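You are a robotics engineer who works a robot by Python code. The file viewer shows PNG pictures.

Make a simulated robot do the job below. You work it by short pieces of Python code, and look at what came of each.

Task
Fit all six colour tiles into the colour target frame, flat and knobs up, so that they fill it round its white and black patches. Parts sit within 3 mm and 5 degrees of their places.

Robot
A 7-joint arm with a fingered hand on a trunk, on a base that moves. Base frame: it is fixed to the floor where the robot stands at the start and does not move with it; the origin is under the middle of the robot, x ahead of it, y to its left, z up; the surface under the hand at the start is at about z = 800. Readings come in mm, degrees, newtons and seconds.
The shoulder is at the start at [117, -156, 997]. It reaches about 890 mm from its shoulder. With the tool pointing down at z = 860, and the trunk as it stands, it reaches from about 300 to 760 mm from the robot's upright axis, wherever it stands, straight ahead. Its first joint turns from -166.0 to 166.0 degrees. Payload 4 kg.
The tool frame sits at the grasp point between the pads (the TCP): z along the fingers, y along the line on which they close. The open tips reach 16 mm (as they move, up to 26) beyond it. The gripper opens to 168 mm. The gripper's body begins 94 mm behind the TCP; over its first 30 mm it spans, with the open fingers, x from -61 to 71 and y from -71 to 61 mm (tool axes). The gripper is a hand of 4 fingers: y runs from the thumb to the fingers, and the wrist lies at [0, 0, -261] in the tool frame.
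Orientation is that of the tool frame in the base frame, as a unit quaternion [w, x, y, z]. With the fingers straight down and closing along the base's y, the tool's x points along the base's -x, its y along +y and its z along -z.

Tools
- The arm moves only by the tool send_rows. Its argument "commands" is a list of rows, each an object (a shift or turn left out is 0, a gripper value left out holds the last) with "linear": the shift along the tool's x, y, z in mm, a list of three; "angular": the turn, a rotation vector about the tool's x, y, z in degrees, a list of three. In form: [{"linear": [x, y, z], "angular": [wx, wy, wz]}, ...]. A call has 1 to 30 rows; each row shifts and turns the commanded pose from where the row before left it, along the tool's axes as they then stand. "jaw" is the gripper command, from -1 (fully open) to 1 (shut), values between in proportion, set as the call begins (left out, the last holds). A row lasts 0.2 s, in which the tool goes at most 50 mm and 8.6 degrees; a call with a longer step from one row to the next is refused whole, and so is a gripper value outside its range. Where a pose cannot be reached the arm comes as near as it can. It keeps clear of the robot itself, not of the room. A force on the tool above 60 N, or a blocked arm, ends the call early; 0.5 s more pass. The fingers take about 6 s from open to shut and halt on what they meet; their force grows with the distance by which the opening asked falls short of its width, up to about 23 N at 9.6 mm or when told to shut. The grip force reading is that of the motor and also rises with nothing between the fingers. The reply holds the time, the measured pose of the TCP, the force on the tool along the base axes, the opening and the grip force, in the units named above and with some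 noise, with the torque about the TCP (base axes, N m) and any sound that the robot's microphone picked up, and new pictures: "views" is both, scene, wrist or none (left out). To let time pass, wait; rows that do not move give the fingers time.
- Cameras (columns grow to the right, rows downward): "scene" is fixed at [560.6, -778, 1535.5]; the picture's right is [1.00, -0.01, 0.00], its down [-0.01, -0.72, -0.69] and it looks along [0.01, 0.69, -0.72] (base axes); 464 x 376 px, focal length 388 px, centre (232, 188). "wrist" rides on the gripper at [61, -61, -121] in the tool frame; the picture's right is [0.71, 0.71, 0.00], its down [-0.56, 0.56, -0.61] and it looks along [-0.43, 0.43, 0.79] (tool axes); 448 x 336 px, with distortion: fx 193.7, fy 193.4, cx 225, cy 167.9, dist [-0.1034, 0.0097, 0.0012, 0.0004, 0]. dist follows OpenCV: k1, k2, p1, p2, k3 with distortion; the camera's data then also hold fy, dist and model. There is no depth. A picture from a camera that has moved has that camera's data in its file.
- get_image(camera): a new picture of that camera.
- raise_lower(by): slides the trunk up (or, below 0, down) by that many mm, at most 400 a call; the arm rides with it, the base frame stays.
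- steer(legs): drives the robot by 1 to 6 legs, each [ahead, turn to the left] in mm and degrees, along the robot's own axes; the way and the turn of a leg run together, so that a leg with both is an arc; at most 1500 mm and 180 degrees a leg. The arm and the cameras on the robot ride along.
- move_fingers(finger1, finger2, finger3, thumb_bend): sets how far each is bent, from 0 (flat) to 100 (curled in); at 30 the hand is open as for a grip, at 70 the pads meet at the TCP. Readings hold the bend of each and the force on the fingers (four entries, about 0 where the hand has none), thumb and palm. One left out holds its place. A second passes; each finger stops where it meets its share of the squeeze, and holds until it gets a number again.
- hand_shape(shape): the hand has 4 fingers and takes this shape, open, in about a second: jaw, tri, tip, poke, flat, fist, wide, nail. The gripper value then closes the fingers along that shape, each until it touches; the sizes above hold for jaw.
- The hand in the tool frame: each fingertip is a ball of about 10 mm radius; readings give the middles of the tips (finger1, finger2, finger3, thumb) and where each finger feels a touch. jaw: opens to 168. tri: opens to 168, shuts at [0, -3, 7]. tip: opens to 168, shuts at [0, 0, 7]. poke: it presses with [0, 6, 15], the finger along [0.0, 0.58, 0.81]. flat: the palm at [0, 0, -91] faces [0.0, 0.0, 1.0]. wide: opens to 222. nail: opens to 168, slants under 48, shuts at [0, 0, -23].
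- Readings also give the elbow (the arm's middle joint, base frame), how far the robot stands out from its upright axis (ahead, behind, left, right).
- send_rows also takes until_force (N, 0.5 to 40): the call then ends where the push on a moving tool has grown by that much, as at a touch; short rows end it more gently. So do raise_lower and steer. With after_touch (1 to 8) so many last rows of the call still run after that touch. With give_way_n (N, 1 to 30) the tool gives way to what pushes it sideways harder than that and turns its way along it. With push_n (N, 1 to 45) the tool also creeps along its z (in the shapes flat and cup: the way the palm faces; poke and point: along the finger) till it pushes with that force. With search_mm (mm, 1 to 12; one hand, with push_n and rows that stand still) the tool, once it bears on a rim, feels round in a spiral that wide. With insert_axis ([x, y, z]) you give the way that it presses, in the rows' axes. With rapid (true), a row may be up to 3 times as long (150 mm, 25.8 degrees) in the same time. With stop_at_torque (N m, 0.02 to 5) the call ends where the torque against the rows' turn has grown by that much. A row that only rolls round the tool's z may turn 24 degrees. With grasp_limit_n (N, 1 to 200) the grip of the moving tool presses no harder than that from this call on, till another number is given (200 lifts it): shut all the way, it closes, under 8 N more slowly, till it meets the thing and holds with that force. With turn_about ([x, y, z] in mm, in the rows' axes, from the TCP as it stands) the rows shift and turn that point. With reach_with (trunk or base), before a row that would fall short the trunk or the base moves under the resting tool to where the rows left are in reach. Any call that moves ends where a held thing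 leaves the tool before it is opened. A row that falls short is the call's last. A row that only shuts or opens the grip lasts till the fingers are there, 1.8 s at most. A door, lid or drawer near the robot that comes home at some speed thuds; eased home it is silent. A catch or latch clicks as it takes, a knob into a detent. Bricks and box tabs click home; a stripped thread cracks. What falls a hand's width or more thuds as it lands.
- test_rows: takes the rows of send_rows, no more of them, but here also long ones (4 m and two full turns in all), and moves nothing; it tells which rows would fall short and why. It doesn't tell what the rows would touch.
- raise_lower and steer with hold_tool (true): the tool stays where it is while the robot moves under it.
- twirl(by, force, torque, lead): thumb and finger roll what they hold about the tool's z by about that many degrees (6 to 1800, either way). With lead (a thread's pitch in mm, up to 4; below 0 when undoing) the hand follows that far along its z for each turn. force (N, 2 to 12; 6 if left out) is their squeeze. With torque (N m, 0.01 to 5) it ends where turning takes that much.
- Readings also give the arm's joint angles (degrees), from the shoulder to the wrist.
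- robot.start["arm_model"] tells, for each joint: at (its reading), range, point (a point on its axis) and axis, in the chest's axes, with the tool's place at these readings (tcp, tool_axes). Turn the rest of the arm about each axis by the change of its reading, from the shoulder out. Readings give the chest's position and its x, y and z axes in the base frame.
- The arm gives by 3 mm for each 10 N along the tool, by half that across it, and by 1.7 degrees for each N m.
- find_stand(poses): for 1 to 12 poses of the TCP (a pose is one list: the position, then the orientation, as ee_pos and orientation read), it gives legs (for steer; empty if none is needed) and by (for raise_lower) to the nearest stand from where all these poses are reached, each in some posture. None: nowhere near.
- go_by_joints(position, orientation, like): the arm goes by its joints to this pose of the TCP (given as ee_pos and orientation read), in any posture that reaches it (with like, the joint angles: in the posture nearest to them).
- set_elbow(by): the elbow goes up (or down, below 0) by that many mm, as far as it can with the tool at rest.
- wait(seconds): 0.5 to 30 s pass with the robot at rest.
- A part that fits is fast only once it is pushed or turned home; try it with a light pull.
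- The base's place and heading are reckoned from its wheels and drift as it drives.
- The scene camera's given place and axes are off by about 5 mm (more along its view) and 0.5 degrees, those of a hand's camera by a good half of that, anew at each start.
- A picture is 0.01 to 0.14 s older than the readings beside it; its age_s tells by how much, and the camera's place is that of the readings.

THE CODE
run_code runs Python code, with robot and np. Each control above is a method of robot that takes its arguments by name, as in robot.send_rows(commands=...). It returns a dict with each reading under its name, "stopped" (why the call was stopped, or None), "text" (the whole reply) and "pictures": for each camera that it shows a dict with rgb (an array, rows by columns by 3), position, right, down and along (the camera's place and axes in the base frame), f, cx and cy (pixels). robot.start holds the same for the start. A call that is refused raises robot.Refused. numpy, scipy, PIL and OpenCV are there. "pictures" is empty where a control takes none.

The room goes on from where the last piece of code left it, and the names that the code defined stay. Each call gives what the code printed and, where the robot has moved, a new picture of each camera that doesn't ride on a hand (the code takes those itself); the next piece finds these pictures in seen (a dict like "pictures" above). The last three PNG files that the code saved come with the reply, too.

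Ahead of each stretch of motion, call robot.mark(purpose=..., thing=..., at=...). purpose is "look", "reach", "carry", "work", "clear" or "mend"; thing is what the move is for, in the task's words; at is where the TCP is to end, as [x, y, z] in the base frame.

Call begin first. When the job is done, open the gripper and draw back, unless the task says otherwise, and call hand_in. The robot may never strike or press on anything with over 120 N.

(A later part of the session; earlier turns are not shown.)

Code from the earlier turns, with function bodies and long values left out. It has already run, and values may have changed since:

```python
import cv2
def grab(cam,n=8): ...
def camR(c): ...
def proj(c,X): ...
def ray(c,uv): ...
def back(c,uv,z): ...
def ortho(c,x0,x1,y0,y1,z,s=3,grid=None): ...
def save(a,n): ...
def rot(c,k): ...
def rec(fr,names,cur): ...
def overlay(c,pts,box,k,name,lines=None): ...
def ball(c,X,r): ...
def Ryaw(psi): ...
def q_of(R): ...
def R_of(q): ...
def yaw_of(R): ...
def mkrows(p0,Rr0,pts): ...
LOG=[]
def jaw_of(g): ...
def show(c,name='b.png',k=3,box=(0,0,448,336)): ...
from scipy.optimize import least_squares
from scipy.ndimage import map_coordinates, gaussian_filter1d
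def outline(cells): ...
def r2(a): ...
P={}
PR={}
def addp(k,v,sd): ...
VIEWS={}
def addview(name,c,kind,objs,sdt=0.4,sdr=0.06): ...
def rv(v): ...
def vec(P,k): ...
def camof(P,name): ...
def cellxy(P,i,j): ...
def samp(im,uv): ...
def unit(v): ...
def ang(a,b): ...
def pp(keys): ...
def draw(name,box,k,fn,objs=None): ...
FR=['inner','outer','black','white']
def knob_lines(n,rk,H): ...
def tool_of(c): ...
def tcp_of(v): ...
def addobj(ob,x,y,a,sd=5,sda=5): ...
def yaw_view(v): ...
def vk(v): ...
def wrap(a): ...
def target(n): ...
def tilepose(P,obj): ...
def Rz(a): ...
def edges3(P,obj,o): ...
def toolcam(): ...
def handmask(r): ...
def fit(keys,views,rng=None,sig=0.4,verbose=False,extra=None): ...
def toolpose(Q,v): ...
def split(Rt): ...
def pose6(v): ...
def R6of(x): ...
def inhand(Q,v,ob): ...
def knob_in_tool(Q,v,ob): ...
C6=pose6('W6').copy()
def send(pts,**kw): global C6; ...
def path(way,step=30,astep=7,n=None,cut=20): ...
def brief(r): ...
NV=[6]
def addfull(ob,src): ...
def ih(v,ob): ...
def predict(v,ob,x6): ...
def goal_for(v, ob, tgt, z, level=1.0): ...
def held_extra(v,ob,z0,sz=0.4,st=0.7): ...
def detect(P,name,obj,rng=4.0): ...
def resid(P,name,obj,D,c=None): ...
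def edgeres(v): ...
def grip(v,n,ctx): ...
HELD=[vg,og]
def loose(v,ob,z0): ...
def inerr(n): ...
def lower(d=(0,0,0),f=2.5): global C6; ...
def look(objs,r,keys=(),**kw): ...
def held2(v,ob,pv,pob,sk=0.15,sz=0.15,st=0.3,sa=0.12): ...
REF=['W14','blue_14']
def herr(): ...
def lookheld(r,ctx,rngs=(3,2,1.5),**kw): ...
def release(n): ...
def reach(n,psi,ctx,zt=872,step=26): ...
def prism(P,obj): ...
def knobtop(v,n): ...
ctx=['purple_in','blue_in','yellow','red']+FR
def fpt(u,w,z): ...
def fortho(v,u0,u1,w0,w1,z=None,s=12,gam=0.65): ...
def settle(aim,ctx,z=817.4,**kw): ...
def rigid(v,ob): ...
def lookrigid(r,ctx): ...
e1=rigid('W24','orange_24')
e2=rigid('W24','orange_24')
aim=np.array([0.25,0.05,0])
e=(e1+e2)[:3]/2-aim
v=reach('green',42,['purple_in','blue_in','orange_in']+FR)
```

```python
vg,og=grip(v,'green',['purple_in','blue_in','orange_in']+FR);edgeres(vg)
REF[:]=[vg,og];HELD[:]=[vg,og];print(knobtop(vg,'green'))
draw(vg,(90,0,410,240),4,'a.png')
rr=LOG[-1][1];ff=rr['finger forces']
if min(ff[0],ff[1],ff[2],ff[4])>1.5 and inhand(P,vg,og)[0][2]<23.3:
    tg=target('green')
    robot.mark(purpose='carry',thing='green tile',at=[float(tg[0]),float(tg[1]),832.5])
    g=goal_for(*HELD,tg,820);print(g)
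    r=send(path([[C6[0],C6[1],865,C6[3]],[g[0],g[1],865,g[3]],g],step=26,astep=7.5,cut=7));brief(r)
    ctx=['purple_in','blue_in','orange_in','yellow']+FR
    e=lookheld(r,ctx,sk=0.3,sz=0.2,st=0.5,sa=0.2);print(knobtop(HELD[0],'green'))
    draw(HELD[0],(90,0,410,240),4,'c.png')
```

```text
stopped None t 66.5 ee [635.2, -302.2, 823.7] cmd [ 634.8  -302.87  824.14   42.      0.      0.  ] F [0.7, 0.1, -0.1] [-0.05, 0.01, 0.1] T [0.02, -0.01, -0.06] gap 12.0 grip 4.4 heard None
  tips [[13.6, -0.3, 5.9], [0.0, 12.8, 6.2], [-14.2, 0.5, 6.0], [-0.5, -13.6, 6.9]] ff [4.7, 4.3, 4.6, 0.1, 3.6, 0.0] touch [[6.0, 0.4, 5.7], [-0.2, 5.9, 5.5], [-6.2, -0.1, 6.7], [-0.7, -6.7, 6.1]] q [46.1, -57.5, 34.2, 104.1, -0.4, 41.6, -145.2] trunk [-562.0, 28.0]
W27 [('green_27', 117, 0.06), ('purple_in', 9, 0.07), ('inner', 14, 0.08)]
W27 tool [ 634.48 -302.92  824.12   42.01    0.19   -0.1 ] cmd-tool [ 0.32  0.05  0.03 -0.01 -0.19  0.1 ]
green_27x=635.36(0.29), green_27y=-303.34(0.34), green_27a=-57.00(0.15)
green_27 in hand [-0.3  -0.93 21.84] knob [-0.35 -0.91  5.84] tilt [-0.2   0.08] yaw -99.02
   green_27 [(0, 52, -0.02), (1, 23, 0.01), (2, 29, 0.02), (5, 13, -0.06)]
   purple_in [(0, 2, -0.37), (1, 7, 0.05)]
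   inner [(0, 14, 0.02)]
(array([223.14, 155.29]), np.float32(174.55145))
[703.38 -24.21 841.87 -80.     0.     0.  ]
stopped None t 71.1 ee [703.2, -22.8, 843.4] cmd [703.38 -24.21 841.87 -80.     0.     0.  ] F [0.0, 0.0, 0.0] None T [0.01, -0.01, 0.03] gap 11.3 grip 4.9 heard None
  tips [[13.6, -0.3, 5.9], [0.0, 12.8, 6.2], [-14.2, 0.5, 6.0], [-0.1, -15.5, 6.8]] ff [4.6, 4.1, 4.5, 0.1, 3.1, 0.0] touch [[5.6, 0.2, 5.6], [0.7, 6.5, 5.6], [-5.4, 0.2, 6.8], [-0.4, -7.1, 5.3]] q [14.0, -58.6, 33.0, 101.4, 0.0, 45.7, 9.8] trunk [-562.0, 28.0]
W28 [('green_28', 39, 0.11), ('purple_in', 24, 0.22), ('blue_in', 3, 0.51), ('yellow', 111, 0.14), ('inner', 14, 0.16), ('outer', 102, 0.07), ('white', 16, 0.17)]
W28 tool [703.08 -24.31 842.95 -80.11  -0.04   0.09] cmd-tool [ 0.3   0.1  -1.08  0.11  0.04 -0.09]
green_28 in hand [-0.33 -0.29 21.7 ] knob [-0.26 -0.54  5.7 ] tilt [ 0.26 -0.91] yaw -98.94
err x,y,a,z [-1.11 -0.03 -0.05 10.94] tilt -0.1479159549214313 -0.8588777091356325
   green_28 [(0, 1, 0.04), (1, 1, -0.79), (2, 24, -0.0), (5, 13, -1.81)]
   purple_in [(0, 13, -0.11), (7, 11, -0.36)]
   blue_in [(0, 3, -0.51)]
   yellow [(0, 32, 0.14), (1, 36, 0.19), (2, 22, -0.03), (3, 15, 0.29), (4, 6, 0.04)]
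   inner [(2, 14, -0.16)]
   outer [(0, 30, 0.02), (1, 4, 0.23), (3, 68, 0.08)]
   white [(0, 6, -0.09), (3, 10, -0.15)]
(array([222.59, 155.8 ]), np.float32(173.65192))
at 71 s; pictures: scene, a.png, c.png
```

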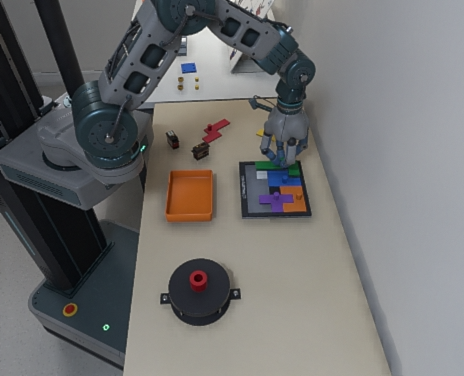

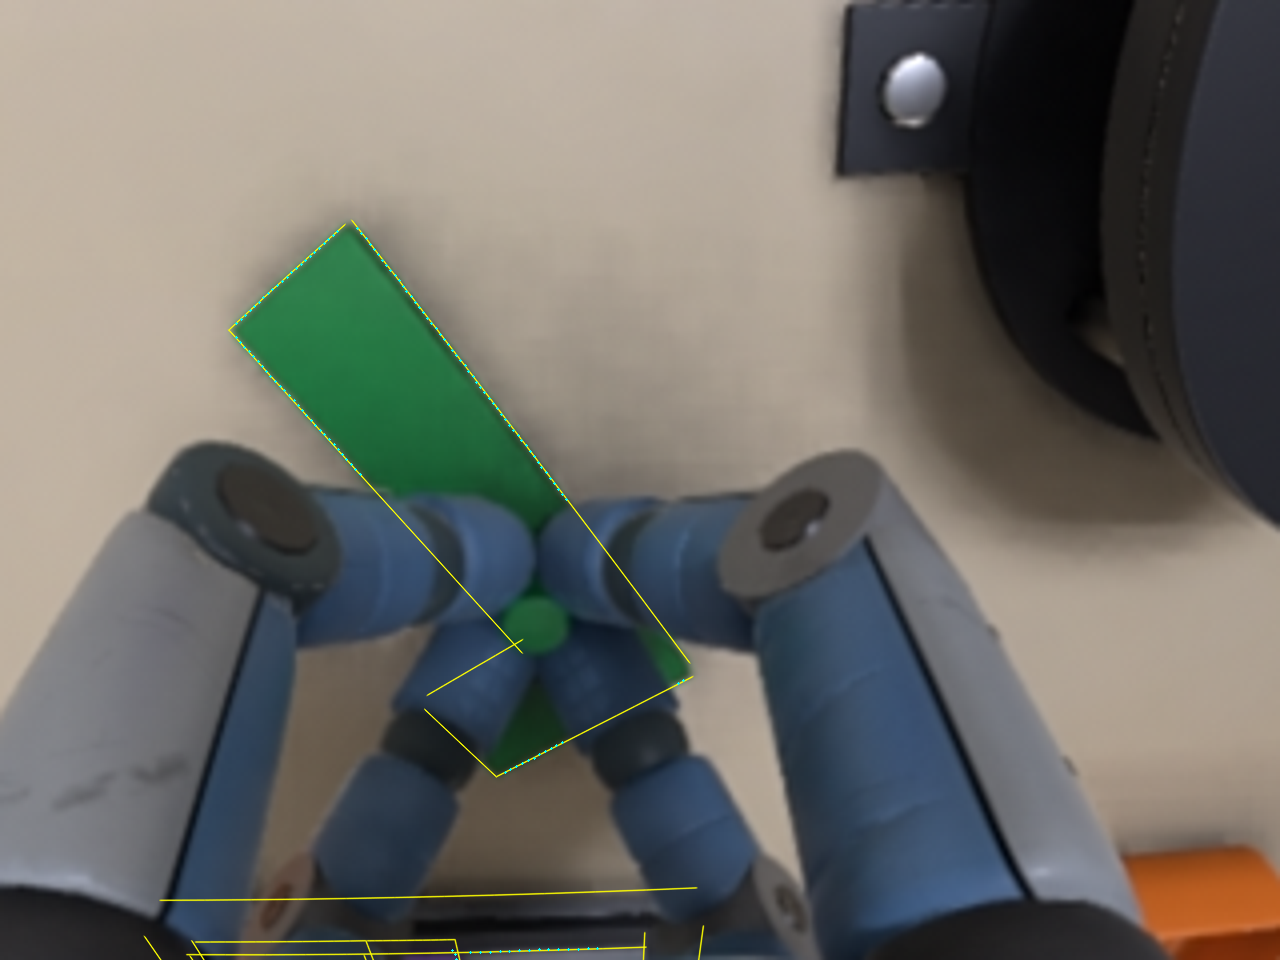

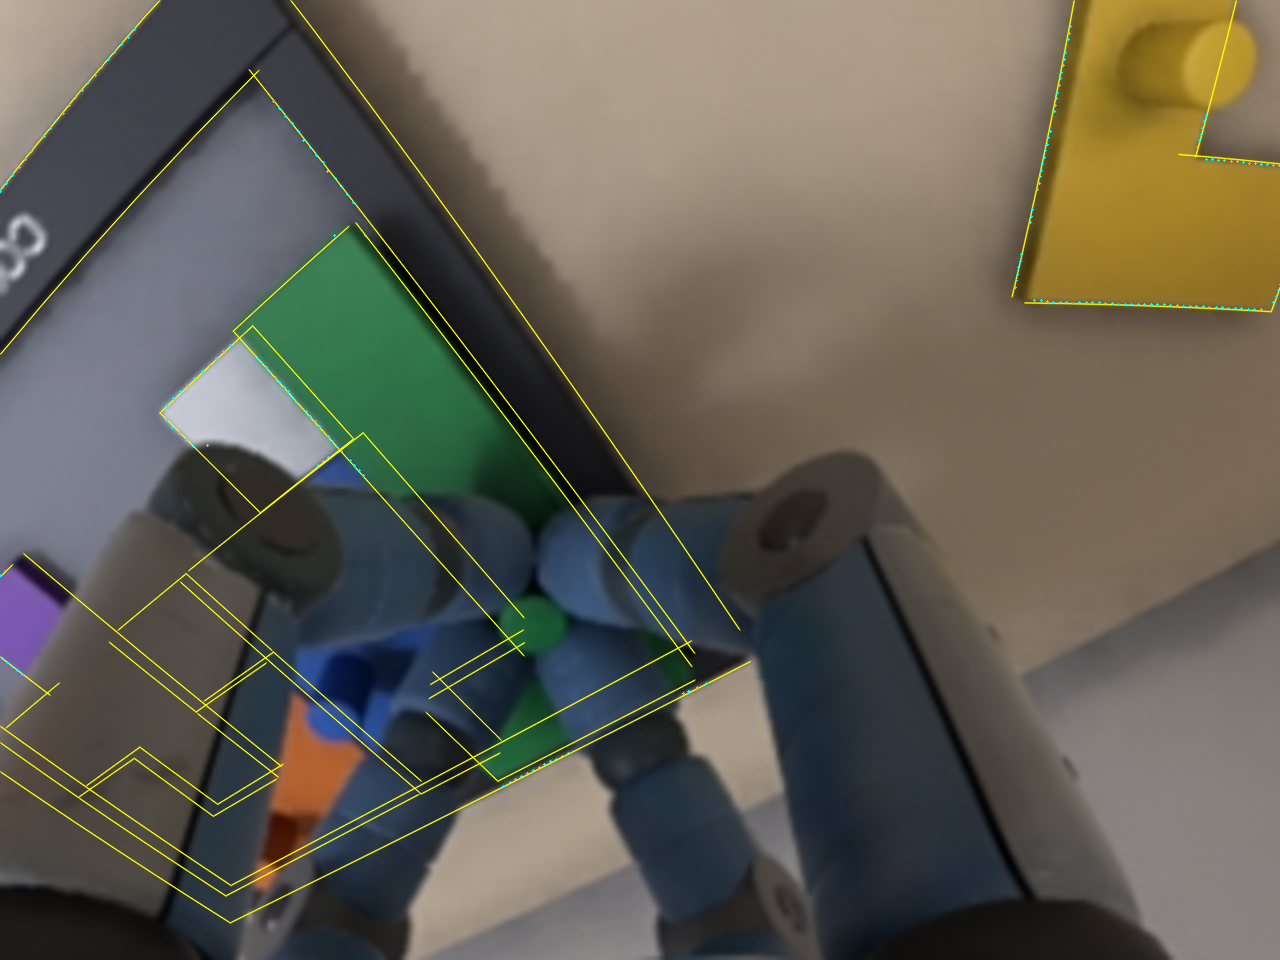

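```python
def chroma_det(v,ob,rng=2.5):
    n=ob.split('_')[0];c=camof(P,v);o=c['position'];im=c['rgb'];mask=VIEWS[v]['mask']
    wv={'green':[-1,2,-1],'yellow':[-0.3,1.3,-1],'red':[1,-1.6,0.6]}[n];ch=im@np.array(wv,np.float32)
    A,B,N,vis=edges3(P,ob,o);ss=np.arange(-rng-4,rng+4.01,0.25);res=[]
    for e in range(len(A)):
        L=np.linalg.norm(proj(c,A[e])-proj(c,B[e]))
        for t in np.linspace(3/L,1-3/L,int(L/1.7)):
            dz=3.3 if vis[e] else 0;X=A[e]+t*(B[e]-A[e])+[0,0,dz];u=proj(c,X)
            tg_=unit(proj(c,X+0.01*(B[e]-A[e]))-u);nn=np.array([tg_[1],-tg_[0]])
            if nn@(proj(c,X+N[e])-u)<0: nn=-nn
            if any(mask[int(round((u+k*nn)[1])),int(round((u+k*nn)[0]))] for k in(-3,0,3)): continue
            uv=u+ss[:,None]*nn;sig=-map_coordinates(ch,[uv[:,1],uv[:,0]],order=1)
            g=np.gradient(gaussian_filter1d(sig,2));g[np.abs(ss)>rng]=-1e9;k=int(np.argmax(g));lo,hi=sig[k-12],sig[k+12]
            if hi-lo<15: continue
            s0=ss[k+12]-np.trapezoid((sig[k-12:k+13]-lo)/(hi-lo),dx=0.25)
            res.append((e,t,*(u+s0*nn),*nn,dz))
    return np.array(res).reshape(-1,7)
def chres(v,ob):
    D=chroma_det(v,ob);e=resid(P,v,ob,D);out={}
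    for k in np.unique(D[:,0]):
        ee=e[D[:,0]==k];h=max(1,len(ee)//2);out[int(k)]=(len(ee),round(float(np.median(ee[:h])),2),round(float(np.median(ee[-h:])),2))
    print(v,out);return D
D0=chres('W27','green_27')
ky=['yellowx','yellowy','yellowa']
fit(vk('W28')+ky,['W28','W6','W16','W17','W18'],verbose=False);pp(ky);edgeres('W28')
rigid('W28','green_28');D1=chres('W28','green_28')
a=[]
for v_ in('W27','W28'):
    im=255*(VIEWS[v_]['c']['rgb'][45:205,135:275]/255)**0.7;a.append(cv2.resize(im,None,fx=5,fy=5,interpolation=cv2.INTER_CUBIC))
save(np.hstack(a),'a.png');save(fortho('W28',-92,30,20,105,s=10),'b.png')
```

```text
W27 {0: (45, -0.81, -0.6), 1: (23, 0.05, 0.13), 2: (26, 0.2, 0.25), 5: (12, 0.08, 0.0)}
yellowx=685.09(0.05), yellowy=115.37(0.06), yellowa=-31.55(0.10)
   green_28 [(0, 1, 0.03), (1, 1, -0.77), (2, 24, 0.01), (5, 13, -1.8)]
   purple_in [(0, 13, -0.09), (7, 11, -0.34)]
   blue_in [(0, 3, -0.5)]
   yellow [(0, 32, 0.09), (1, 36, 0.16), (2, 22, -0.03), (3, 15, 0.26), (4, 6, 0.07)]
   inner [(2, 14, -0.14)]
   outer [(0, 30, 0.01), (1, 4, 0.25), (3, 68, 0.06)]
   white [(0, 6, -0.08), (3, 10, -0.13)]
rigid err x,y,a,z [-1.74 -0.08 -0.12 10.79] knobtop [222.59 155.8 ]
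W28 {0: (45, -1.8, -1.25), 1: (23, 0.27, 0.21), 2: (26, 0.65, 0.41), 5: (12, -0.86, -0.81)}
at 71 s; pictures: a.png, b.png
```

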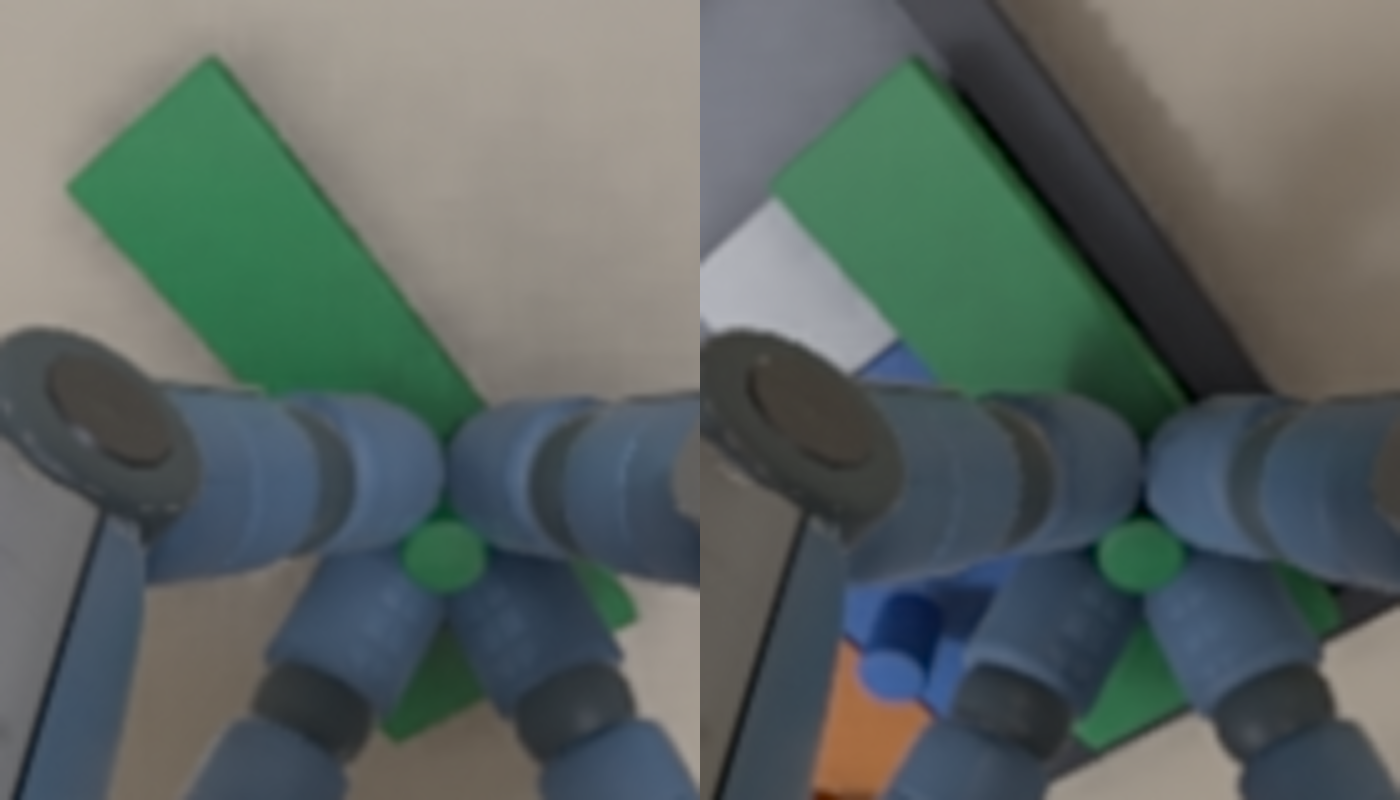

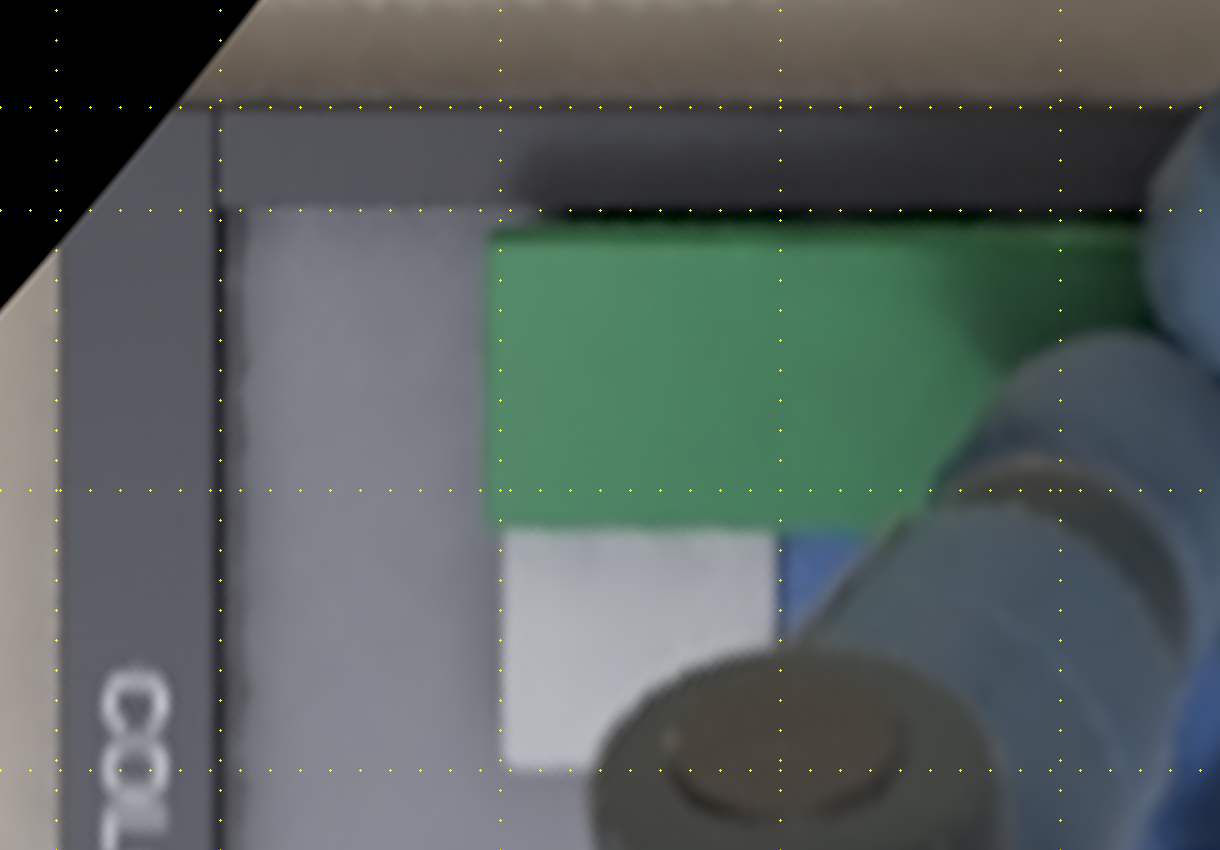

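```python
def knobfit(v,n,u0=(223,155.5)):
    wv={'green':[-1,2,-1],'yellow':[0.5,0.5,-1],'red':[1,-1.6,0.6]}[n];ch=VIEWS[v]['c']['rgb']@np.array(wv,np.float32);u0=np.array(u0,float)
    for it in range(3):
        pts=[];rs=np.arange(4,13,0.2)
        for th in np.linspace(0,2*np.pi,48,endpoint=False):
            d=np.array([np.cos(th),0.84*np.sin(th)]);uv=u0+rs[:,None]*d;sg=map_coordinates(ch,[uv[:,1],uv[:,0]],order=1)
            g=-np.gradient(gaussian_filter1d(sg,3));k=np.argmax(g);pts.append(uv[k])
        pts=np.array(pts)
        so=least_squares(lambda x:np.hypot(pts[:,0]-x[0],(pts[:,1]-x[1])/0.84)-x[2],[*u0,8.3],loss='cauchy',f_scale=0.25);u0=so.x[:2]
    return so.x
def knobproj(Q,v,ob):
    q,Rq=tilepose(Q,ob);return proj(camof(Q,v),q+Rq[:,2]*23)
def fit_diff(v,ob,wedge=None,sk=0.4,sz=0.2,st=3,sa=1):
    n=ob.split('_')[0];pv,pob=REF;ks=[ob+k for k in('x','y','z','a','tx','ty')]
    for k in ks[-2:]: PR[k]=(P[k],10)
    D0=chroma_det(pv,pob);e0=resid(P,pv,pob,D0);off={int(k):np.median(e0[D0[:,0]==k]) for k in np.unique(D0[:,0])}
    k0=knobfit(pv,n)[:2]-knobproj(P,pv,pob);kf=knobfit(v,n);k1=kf[:2]-k0
    D=chroma_det(v,ob);D=D[np.isin(D[:,0],list(off))];o_=np.array([off[int(k)] for k in D[:,0]])
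    w=np.array([(0.25 if d[6]>0 else 1)*(wedge or {}).get(int(d[0]),1) for d in D])
    def ex(Q):
        e=(resid(Q,v,ob,D)-o_)/0.4;return np.r_[w*np.sign(e)*np.sqrt(np.log1p(e*e/4)*4),(knobproj(Q,v,ob)-k1)/0.15]
    fit(ks,[],extra=[ex]+held2(v,ob,pv,pob,sk=sk,sz=sz,st=st,sa=sa));ih(v,ob)
    e=resid(P,v,ob,D)-o_;print({int(k):(int((D[:,0]==k).sum()),round(float(np.median(e[D[:,0]==k])),2)) for k in np.unique(D[:,0])},'knob',kf,'res',knobproj(P,v,ob)-k1,'ref off',k0)
    HELD[:]=[v,ob];e=herr();pp(ks);print('err',e);return e
print(knobfit('W27','green'));e=fit_diff('W28','green_28')
```

```text
[223.24 155.41   8.58]
green_28 in hand [-0.52 -0.78 21.56] knob [-0.53 -1.12  5.57] tilt [-0.01 -1.19] yaw -99.07
{0: (45, -0.63), 1: (23, -0.03), 2: (26, 0.01), 5: (12, -0.07)} knob [222.66 155.59   8.48] res [ 0.06 -0.15] ref off [ 0.53 -0.65]
green_28x=702.38(0.05), green_28y=-24.95(0.21), green_28z=821.38(0.13), green_28a=-179.18(0.26), green_28tx=0.19(0.52), green_28ty=-1.04(0.18)
err [-1.56 -0.28 -0.18 11.07]
at 71 s; pictures: none, as the robot has not moved
```

```python
def goal_full(v,ob,tgt,z,level=0.7):
    q,Rq=inhand(P,v,ob);Rw=rv([(1-level)*P[ob+'tx'],(1-level)*P[ob+'ty'],0])@Rz(tgt[2]);Rt=Rw@Rq.T
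    d=np.r_[np.array([tgt[0],tgt[1],z])-Rt@q,split(Rt)]-pose6(v);d[3]=wrap(d[3]);print('move',d);return VIEWS[v]['cmd']+d
aim=np.array([0.15,0,0])
r=send(path([goal_full(*HELD,target('green')+aim+[-0.2,0,0],817.5)],n=3))
lookrigid(r,ctx);e=fit_diff(*HELD)[:3]-aim
if np.abs(e[:2]).max()<0.65 and abs(e[2])<0.4:
    r=lower(-0.8*e);lookrigid(r,ctx);fit_diff(*HELD)
draw(HELD[0],(90,0,410,240),4,'c.png',ctx+[HELD[1]])
```

```text
move [ 1.78  0.33 -3.9   0.18 -0.14  0.73]
W29 [('purple_in', 26, 0.21), ('blue_in', 5, 0.66), ('yellow', 113, 0.14), ('inner', 15, 0.07), ('outer', 112, 0.08), ('white', 17, 0.15)]
W29 tool [705.18 -23.52 839.13 -80.09   0.02   0.55] cmd-tool [-0.02 -0.36 -1.16  0.27 -0.16  0.18]
   purple_in [(0, 15, -0.13), (7, 11, -0.36)]
   blue_in [(0, 5, -0.66)]
   yellow [(0, 32, 0.11), (1, 37, 0.18), (2, 22, -0.05), (3, 15, 0.29), (4, 7, 0.15)]
   inner [(2, 15, -0.07)]
   outer [(0, 32, -0.02), (1, 12, 0.15), (3, 68, 0.08)]
   white [(0, 6, -0.16), (3, 11, -0.13)]
rigid err x,y,a,z [ 0.17  0.71 -0.1   6.98] knobtop [222.58 155.79]
green_29 in hand [-0.56 -0.79 21.58] knob [-0.52 -1.12  5.58] tilt [ 0.13 -1.18] yaw -99.11
{0: (45, -0.39), 1: (23, -0.04), 2: (26, 0.01), 5: (12, -0.06)} knob [222.69 155.56   8.51] res [ 0.05 -0.14] ref off [ 0.53 -0.65]
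green_29x=704.29(0.05), green_29y=-24.20(0.21), green_29z=817.56(0.13), green_29a=-179.20(0.25), green_29tx=0.09(0.52), green_29ty=-0.63(0.18)
err [ 0.35  0.48 -0.2   7.24]
stopped stopped in row 10: the force on the tool changed by as much as was asked; the commanded pose now lies on the row's line, as far along as the tool got t 74.5 ee [704.8, -23.2, 832.7] cmd [705.   -24.26 831.22 -79.66  -0.14   0.73] F [-0.2, 0.1, 0.6] None T [-0.02, -0.01, -0.02] gap 11.7 grip 5.3 heard None
  tips [[13.6, -0.3, 5.9], [0.0, 12.8, 6.2], [-14.2, 0.5, 6.0], [0.0, -14.1, 5.7]] ff [5.0, 4.1, 4.5, 0.1, 3.9, 0.1] touch [[6.1, 0.1, 5.7], [0.4, 5.5, 5.9], [-6.8, -0.2, 5.9], [0.2, -6.6, 6.4]] q [13.5, -57.9, 34.8, 100.9, -0.2, 44.8, 9.7] trunk [-562.0, 28.0]
W30 [('purple_in', 29, 0.29), ('blue_in', 5, 0.67), ('yellow', 117, 0.13), ('inner', 16, 0.06), ('outer', 114, 0.08), ('white', 18, 0.13)]
W30 tool [704.83 -23.85 831.63 -80.08   0.03   0.5 ] cmd-tool [ 0.17 -0.42 -0.41  0.41 -0.17  0.22]
   purple_in [(0, 16, -0.16), (6, 1, 1.74), (7, 12, -0.37)]
   blue_in [(0, 5, -0.67)]
   yellow [(0, 34, 0.1), (1, 38, 0.19), (2, 22, -0.04), (3, 16, 0.26), (4, 7, 0.09)]
   inner [(2, 16, -0.06)]
   outer [(0, 32, -0.02), (1, 13, 0.17), (3, 69, 0.09)]
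   white [(0, 5, -0.11), (3, 13, -0.14)]
rigid err x,y,a,z [-0.16  0.39 -0.09 -0.52] knobtop [222.43 156.08]
green_30 in hand [-1.03 -0.79 21.57] knob [-0.86 -1.05  5.57] tilt [ 0.6  -0.94] yaw -98.97
{0: (45, 0.24), 1: (23, -0.03), 2: (26, 0.02), 5: (12, -0.03)} knob [222.59 155.85   8.45] res [-0.03 -0.12] ref off [ 0.53 -0.65]
green_30x=704.04(0.05), green_30y=-24.98(0.21), green_30z=810.07(0.13), green_30a=-179.05(0.25), green_30tx=-0.40(0.51), green_30ty=-0.53(0.18)
err [ 0.1  -0.31 -0.05 -0.25]
at 74 s; pictures: scene, c.png
```

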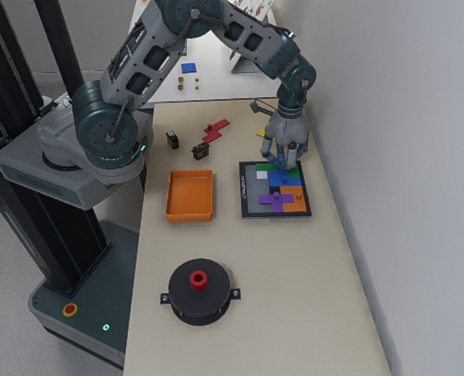

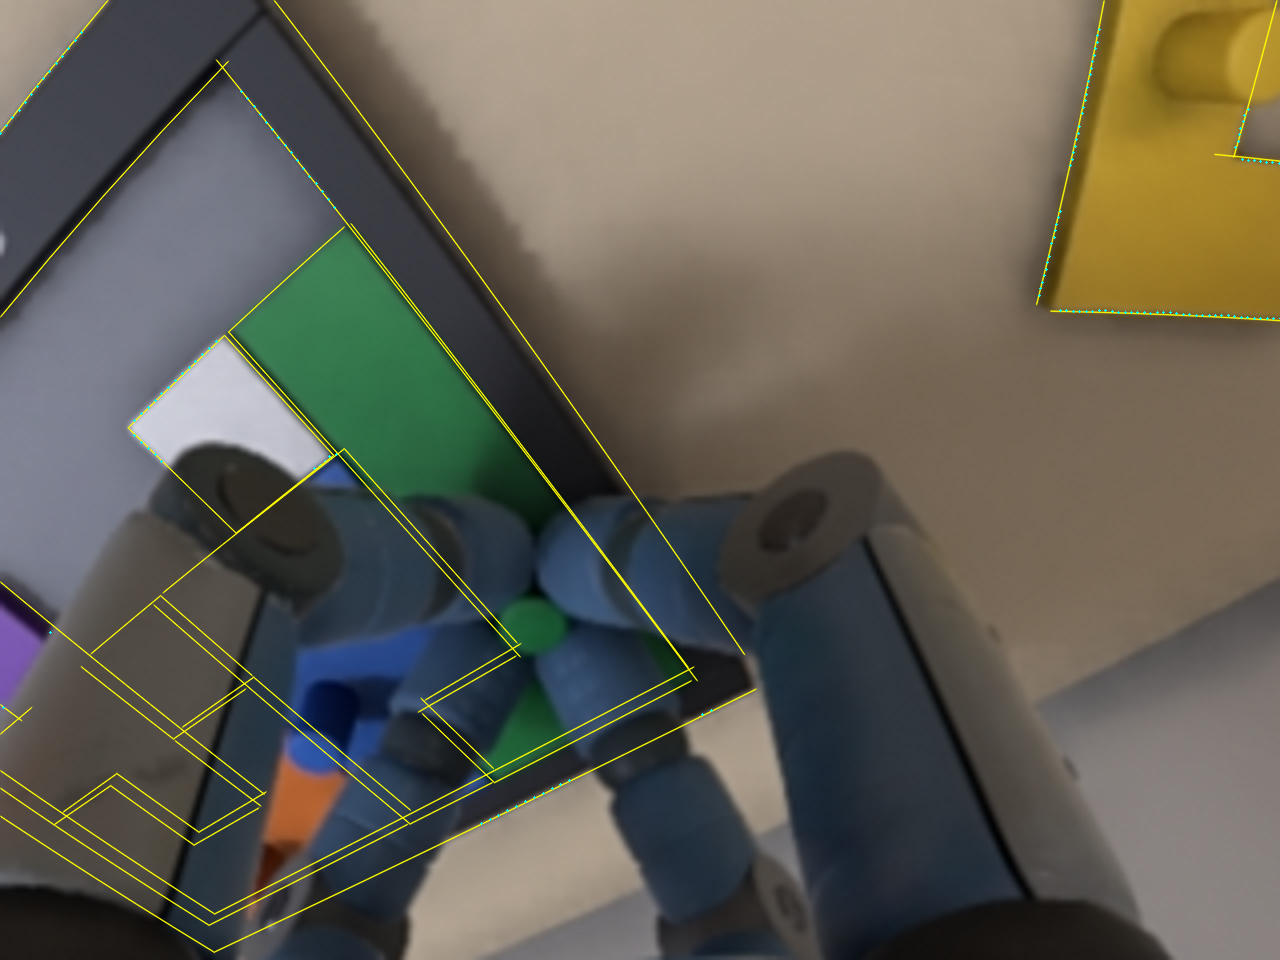

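```python
release('green')
INS=['purple_in','blue_in','orange_in','green_in']
v=reach('yellow',-85,['red']+INS+FR,zt=868)
draw(v,(0,0,448,336),3,'c.png')
S7=grab('scene',10);show(S7,'a.png',8,(180,105,330,230))
```

```text
stopped None t 75.8 ee [704.8, -23.2, 832.7] cmd [705.   -24.26 831.22 -79.66  -0.14   0.73] F [-0.2, -1.0, 1.1] [0.03, 0.0, 0.33] T [0.02, 0.01, -0.03] gap 27.2 grip 0.0 heard None
  tips [[23.5, -0.4, 5.7], [-0.8, 22.6, 5.6], [-21.8, -0.4, 6.2], [-0.2, -23.5, 6.8]] ff [0.0, 0.1, 0.0, 0.0, 0.6, 0.0] touch [None, None, None, [-1.3, -23.5, 18.3]] q [13.5, -57.9, 34.8, 100.9, -0.2, 44.7, 9.7] trunk [-562.0, 28.0]
stopped None t 78.2 ee [685.0, 115.4, 837.7] cmd [685.09 115.37 837.72 -85.     0.     0.  ] F [0.2, 0.6, 0.3] None T [0.0, -0.01, 0.01] gap 27.0 grip 0.1 heard None
  tips [[23.5, -0.4, 5.7], [-0.5, 22.8, 7.2], [-21.8, -0.4, 6.2], [-0.2, -23.5, 6.8]] ff [0.1, 0.0, 0.0, 0.0, 0.0, 0.1] touch None q [-0.2, -59.8, 35.6, 97.7, -0.3, 46.5, 30.3] trunk [-562.0, 28.0]
W31 [('yellow', 76, 0.12), ('purple_in', 4, 0.6), ('inner', 6, 0.1), ('outer', 49, 0.05)]
W31 tool [684.96 115.94 838.96 -84.93   0.3    0.04] cmd-tool [ 0.13 -0.58 -1.24 -0.07 -0.3  -0.04]
yellowx=685.32(0.24), yellowy=116.09(0.36), yellowa=-31.23(0.16)
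yellow in hand [-0.08  0.37 36.68] knob [ 0.01  0.37 20.68] tilt [ 0.3  -0.01] yaw 53.71
   yellow [(0, 18, 0.09), (1, 13, -0.13), (2, 5, -0.11), (4, 20, 0.13), (5, 20, -0.06)]
   purple_in [(7, 4, -0.6)]
   inner [(2, 6, 0.03)]
   outer [(0, 15, -0.02), (3, 34, 0.03)]
at 78 s; pictures: scene, c.png, a.png
```

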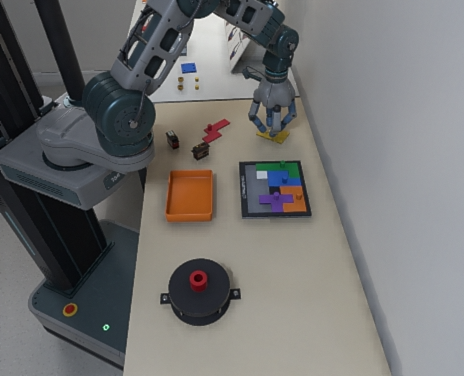

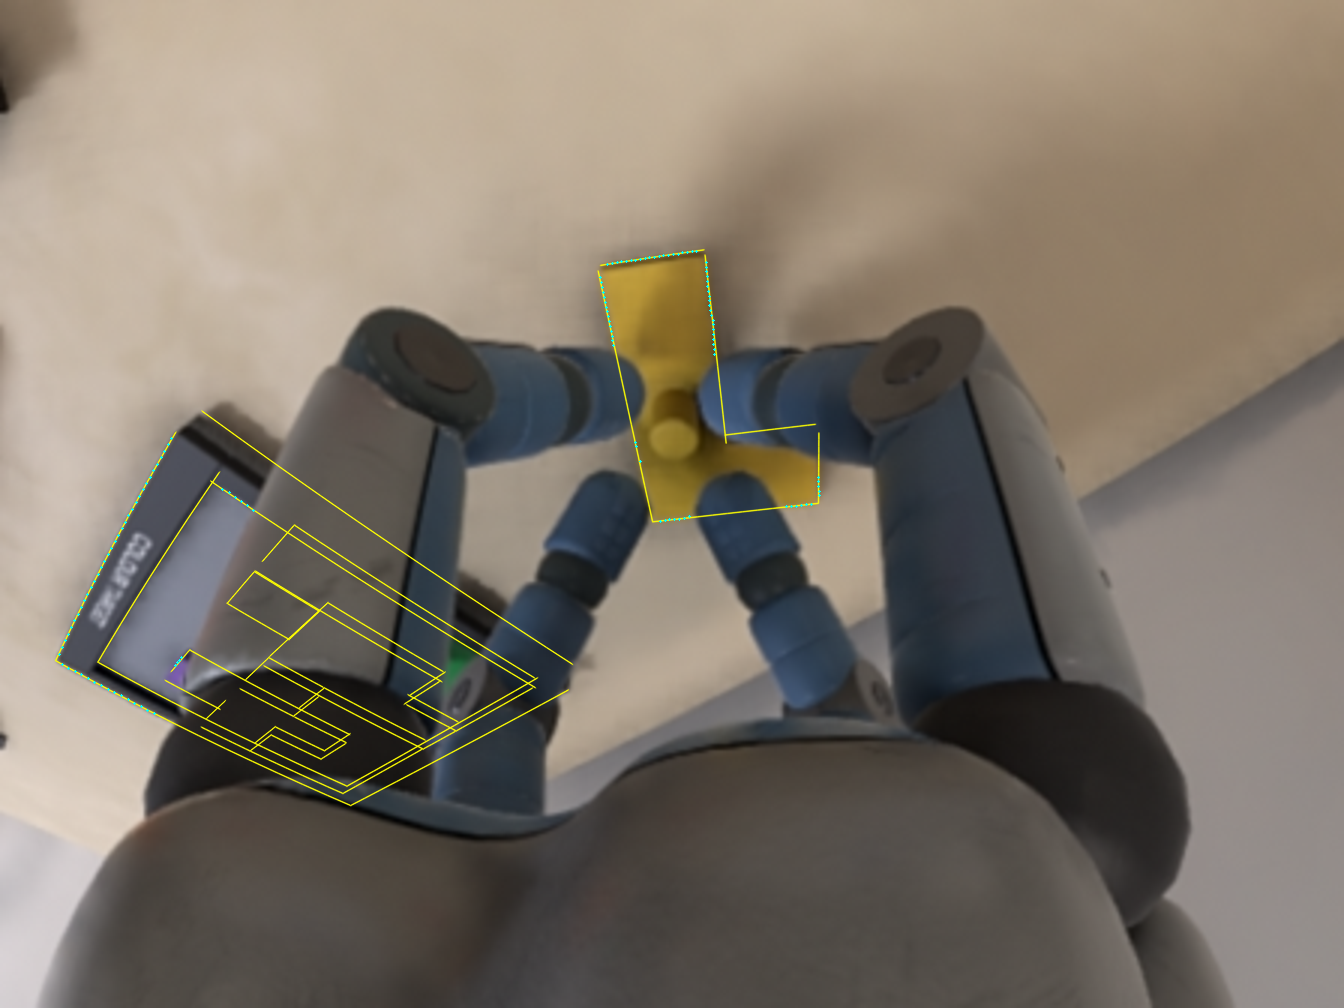

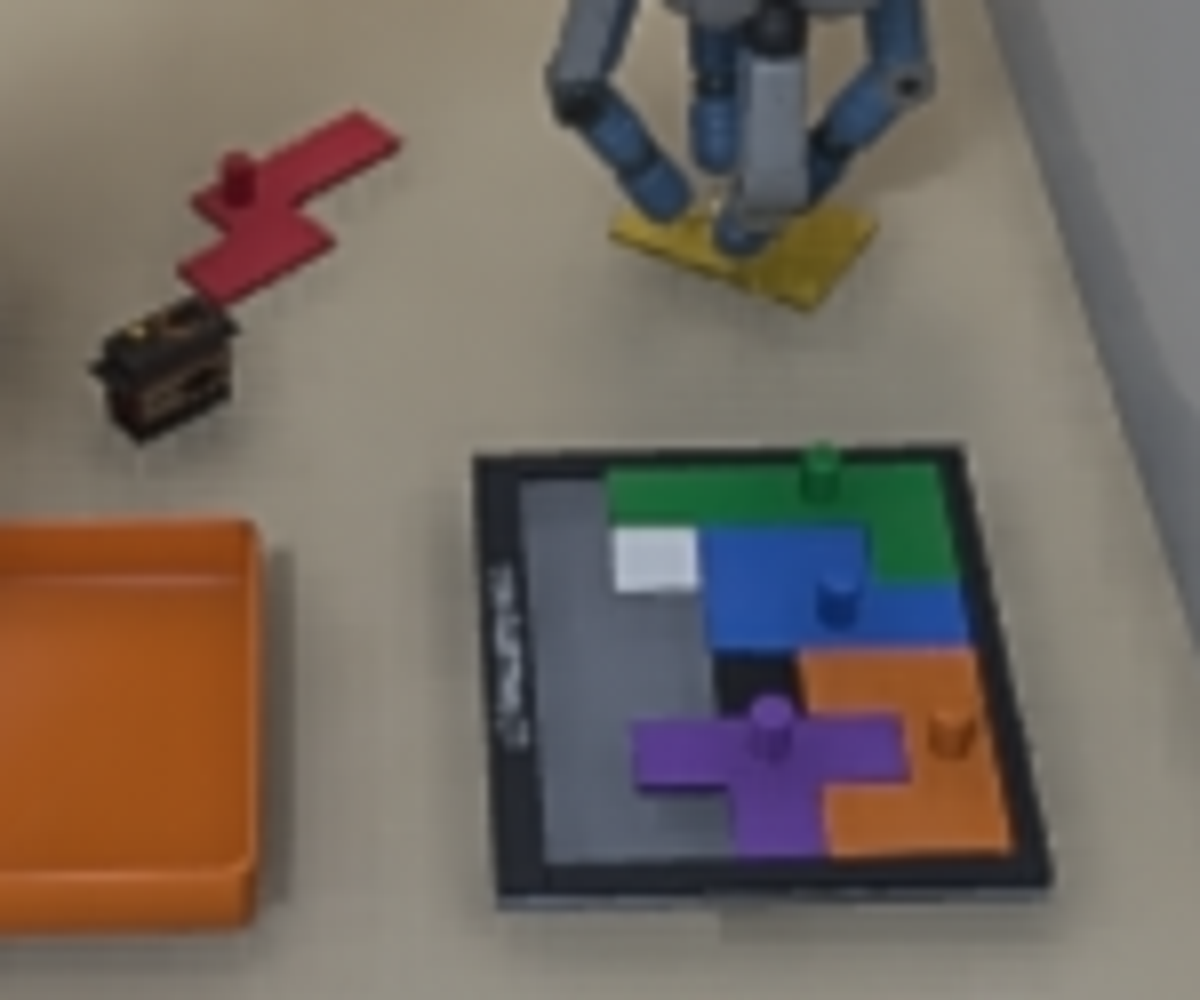

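```python
def grip(v,n,ctx,depth=22.4):
    q,_=inhand(P,v,n);g=C6.copy();g[:3]+=R6of(C6)@(q-[0,0,depth])
    r=send(path([g],n=3))
    r=send([g],jaw=1,grasp_limit_n=5);brief(r)
    ob=n+'_%d'%(NV[0]+1);addobj(ob,P[n+'x'],P[n+'y'],P[n+'a']);ks=[ob+k for k in 'xya']
    v=look([ob]+ctx,r,ks);pp(ks);ih(v,ob);edgeres(v);REF[:]=[v,ob];HELD[:]=[v,ob]
    ff=r['finger forces'];return min(ff[0],ff[1],ff[2],ff[4])>1.5 and inhand(P,v,ob)[0][2]<23.4
ok=grip(v,'yellow',INS+FR);print(ok,knobfit(REF[0],'yellow'));chres(*REF)
draw(REF[0],(90,0,410,240),4,'a.png')
if ok:
    tg=target('yellow')
    robot.mark(purpose='carry',thing='yellow tile',at=[float(tg[0]),float(tg[1]),832.5])
    g=goal_for(*HELD,tg,820);print(g)
    r=send(path([[C6[0],C6[1],865,C6[3]],[g[0],g[1],865,g[3]],g],step=26,astep=7.5,cut=7));brief(r)
    ctx=INS+FR
    lookrigid(r,ctx);fit_diff(*HELD)
    draw(HELD[0],(60,0,400,250),4,'c.png',ctx+[HELD[1]])
```

```text
stopped None t 80.6 ee [686.0, 117.0, 823.8] cmd [685.47 115.32 823.43 -85.     0.     0.  ] F [0.3, -0.2, 0.4] [-0.1, -0.1, 1.53] T [0.0, -0.02, 0.0] gap 7.8 grip 4.6 heard None
  tips [[13.8, -0.4, 7.2], [0.4, 15.0, 7.8], [-13.8, 0.1, 6.9], [0.1, -13.0, 7.4]] ff [4.6, 6.7, 5.8, 0.1, 5.5, 0.1] touch [[7.0, 0.9, 6.8], [0.1, 9.6, 8.5], [-8.1, 0.4, 9.0], [-0.6, -6.0, 7.6]] q [-0.4, -59.8, 37.5, 98.0, -0.2, 44.4, 30.3] trunk [-562.0, 28.0]
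W32 [('yellow_32', 66, 0.1), ('purple_in', 6, 0.34), ('inner', 11, 0.13), ('outer', 48, 0.06), ('white', 8, 0.08)]
W32 tool [684.8  116.28 824.5  -84.91   0.25  -0.05] cmd-tool [ 0.67 -0.96 -1.06 -0.09 -0.25  0.05]
yellow_32x=685.32(0.23), yellow_32y=116.26(0.34), yellow_32a=-31.71(0.31)
yellow_32 in hand [-0.16  0.5  22.22] knob [-0.09  0.52  6.22] tilt [0.25 0.07] yaw 53.20
   yellow_32 [(0, 16, 0.08), (1, 8, -0.03), (4, 20, 0.1), (5, 22, 0.02)]
   purple_in [(6, 1, 0.07), (7, 5, -0.31)]
   inner [(2, 11, 0.11)]
   outer [(0, 15, -0.02), (3, 33, 0.02)]
   white [(0, 3, -0.29), (3, 5, -0.05)]
True [224.23 156.38   8.44]
W32 {0: (12, 0.07, 0.11), 1: (8, -0.12, -0.02), 4: (17, -0.09, -0.09), 5: (22, -0.58, -0.07)}
[ 622.05 -139.04  841.16 -142.29    0.      0.  ]
stopped None t 84.1 ee [621.5, -138.2, 841.6] cmd [ 622.05 -139.04  841.16 -142.29    0.      0.  ] F [1.0, 0.0, -1.2] None T [-0.02, -0.02, -0.01] gap 7.8 grip 5.3 heard None
  tips [[13.8, -0.4, 7.2], [0.4, 15.0, 7.8], [-13.8, 0.1, 6.9], [0.1, -13.0, 7.4]] ff [4.8, 5.6, 5.2, 0.0, 5.5, 0.1] touch [[7.2, 1.5, 7.7], [0.7, 7.2, 6.4], [-7.2, 0.0, 8.1], [0.0, -6.0, 7.2]] q [24.9, -57.3, 20.0, 123.8, -0.3, 36.3, 59.9] trunk [-562.0, 28.0]
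W33 [('blue_in', 81, 0.22), ('orange_in', 53, 0.25), ('green_in', 12, 0.03), ('outer', 115, 0.05), ('black', 12, 0.38), ('white', 29, 0.11)]
W33 tool [ 621.32 -139.68  841.32 -142.27    0.19    0.08] cmd-tool [ 0.73  0.64 -0.16 -0.02 -0.19 -0.08]
   blue_in [(0, 38, 0.25), (1, 19, 0.04), (2, 24, 0.26)]
   orange_in [(6, 9, -0.74), (7, 44, -0.2)]
   green_in [(5, 12, 0.03)]
   outer [(0, 8, 0.16), (1, 59, -0.03), (3, 48, 0.01)]
   black [(3, 12, -0.38)]
   white [(0, 16, 0.03), (3, 13, -0.19)]
rigid err x,y,a,z [-0.44 -2.   -0.07  8.78] knobtop [224.49 156.41]
yellow_33 in hand [ 0.05  0.42 21.9 ] knob [0.1  0.53 5.9 ] tilt [0.2  0.42] yaw 53.33
{0: (12, -0.31), 1: (8, -0.1), 4: (18, -0.19), 5: (22, -0.89)} knob [224.41 156.54   8.65] res [ 0.05 -0.02] ref off [-0.14 -0.28]
yellow_33x=621.58(0.27), yellow_33y=-139.91(0.16), yellow_33z=819.41(0.18), yellow_33a=-88.94(0.43), yellow_33tx=0.39(0.24), yellow_33ty=0.49(0.69)
err [-0.32 -1.8   0.07  9.1 ]
at 84 s; pictures: scene, a.png, c.png
```

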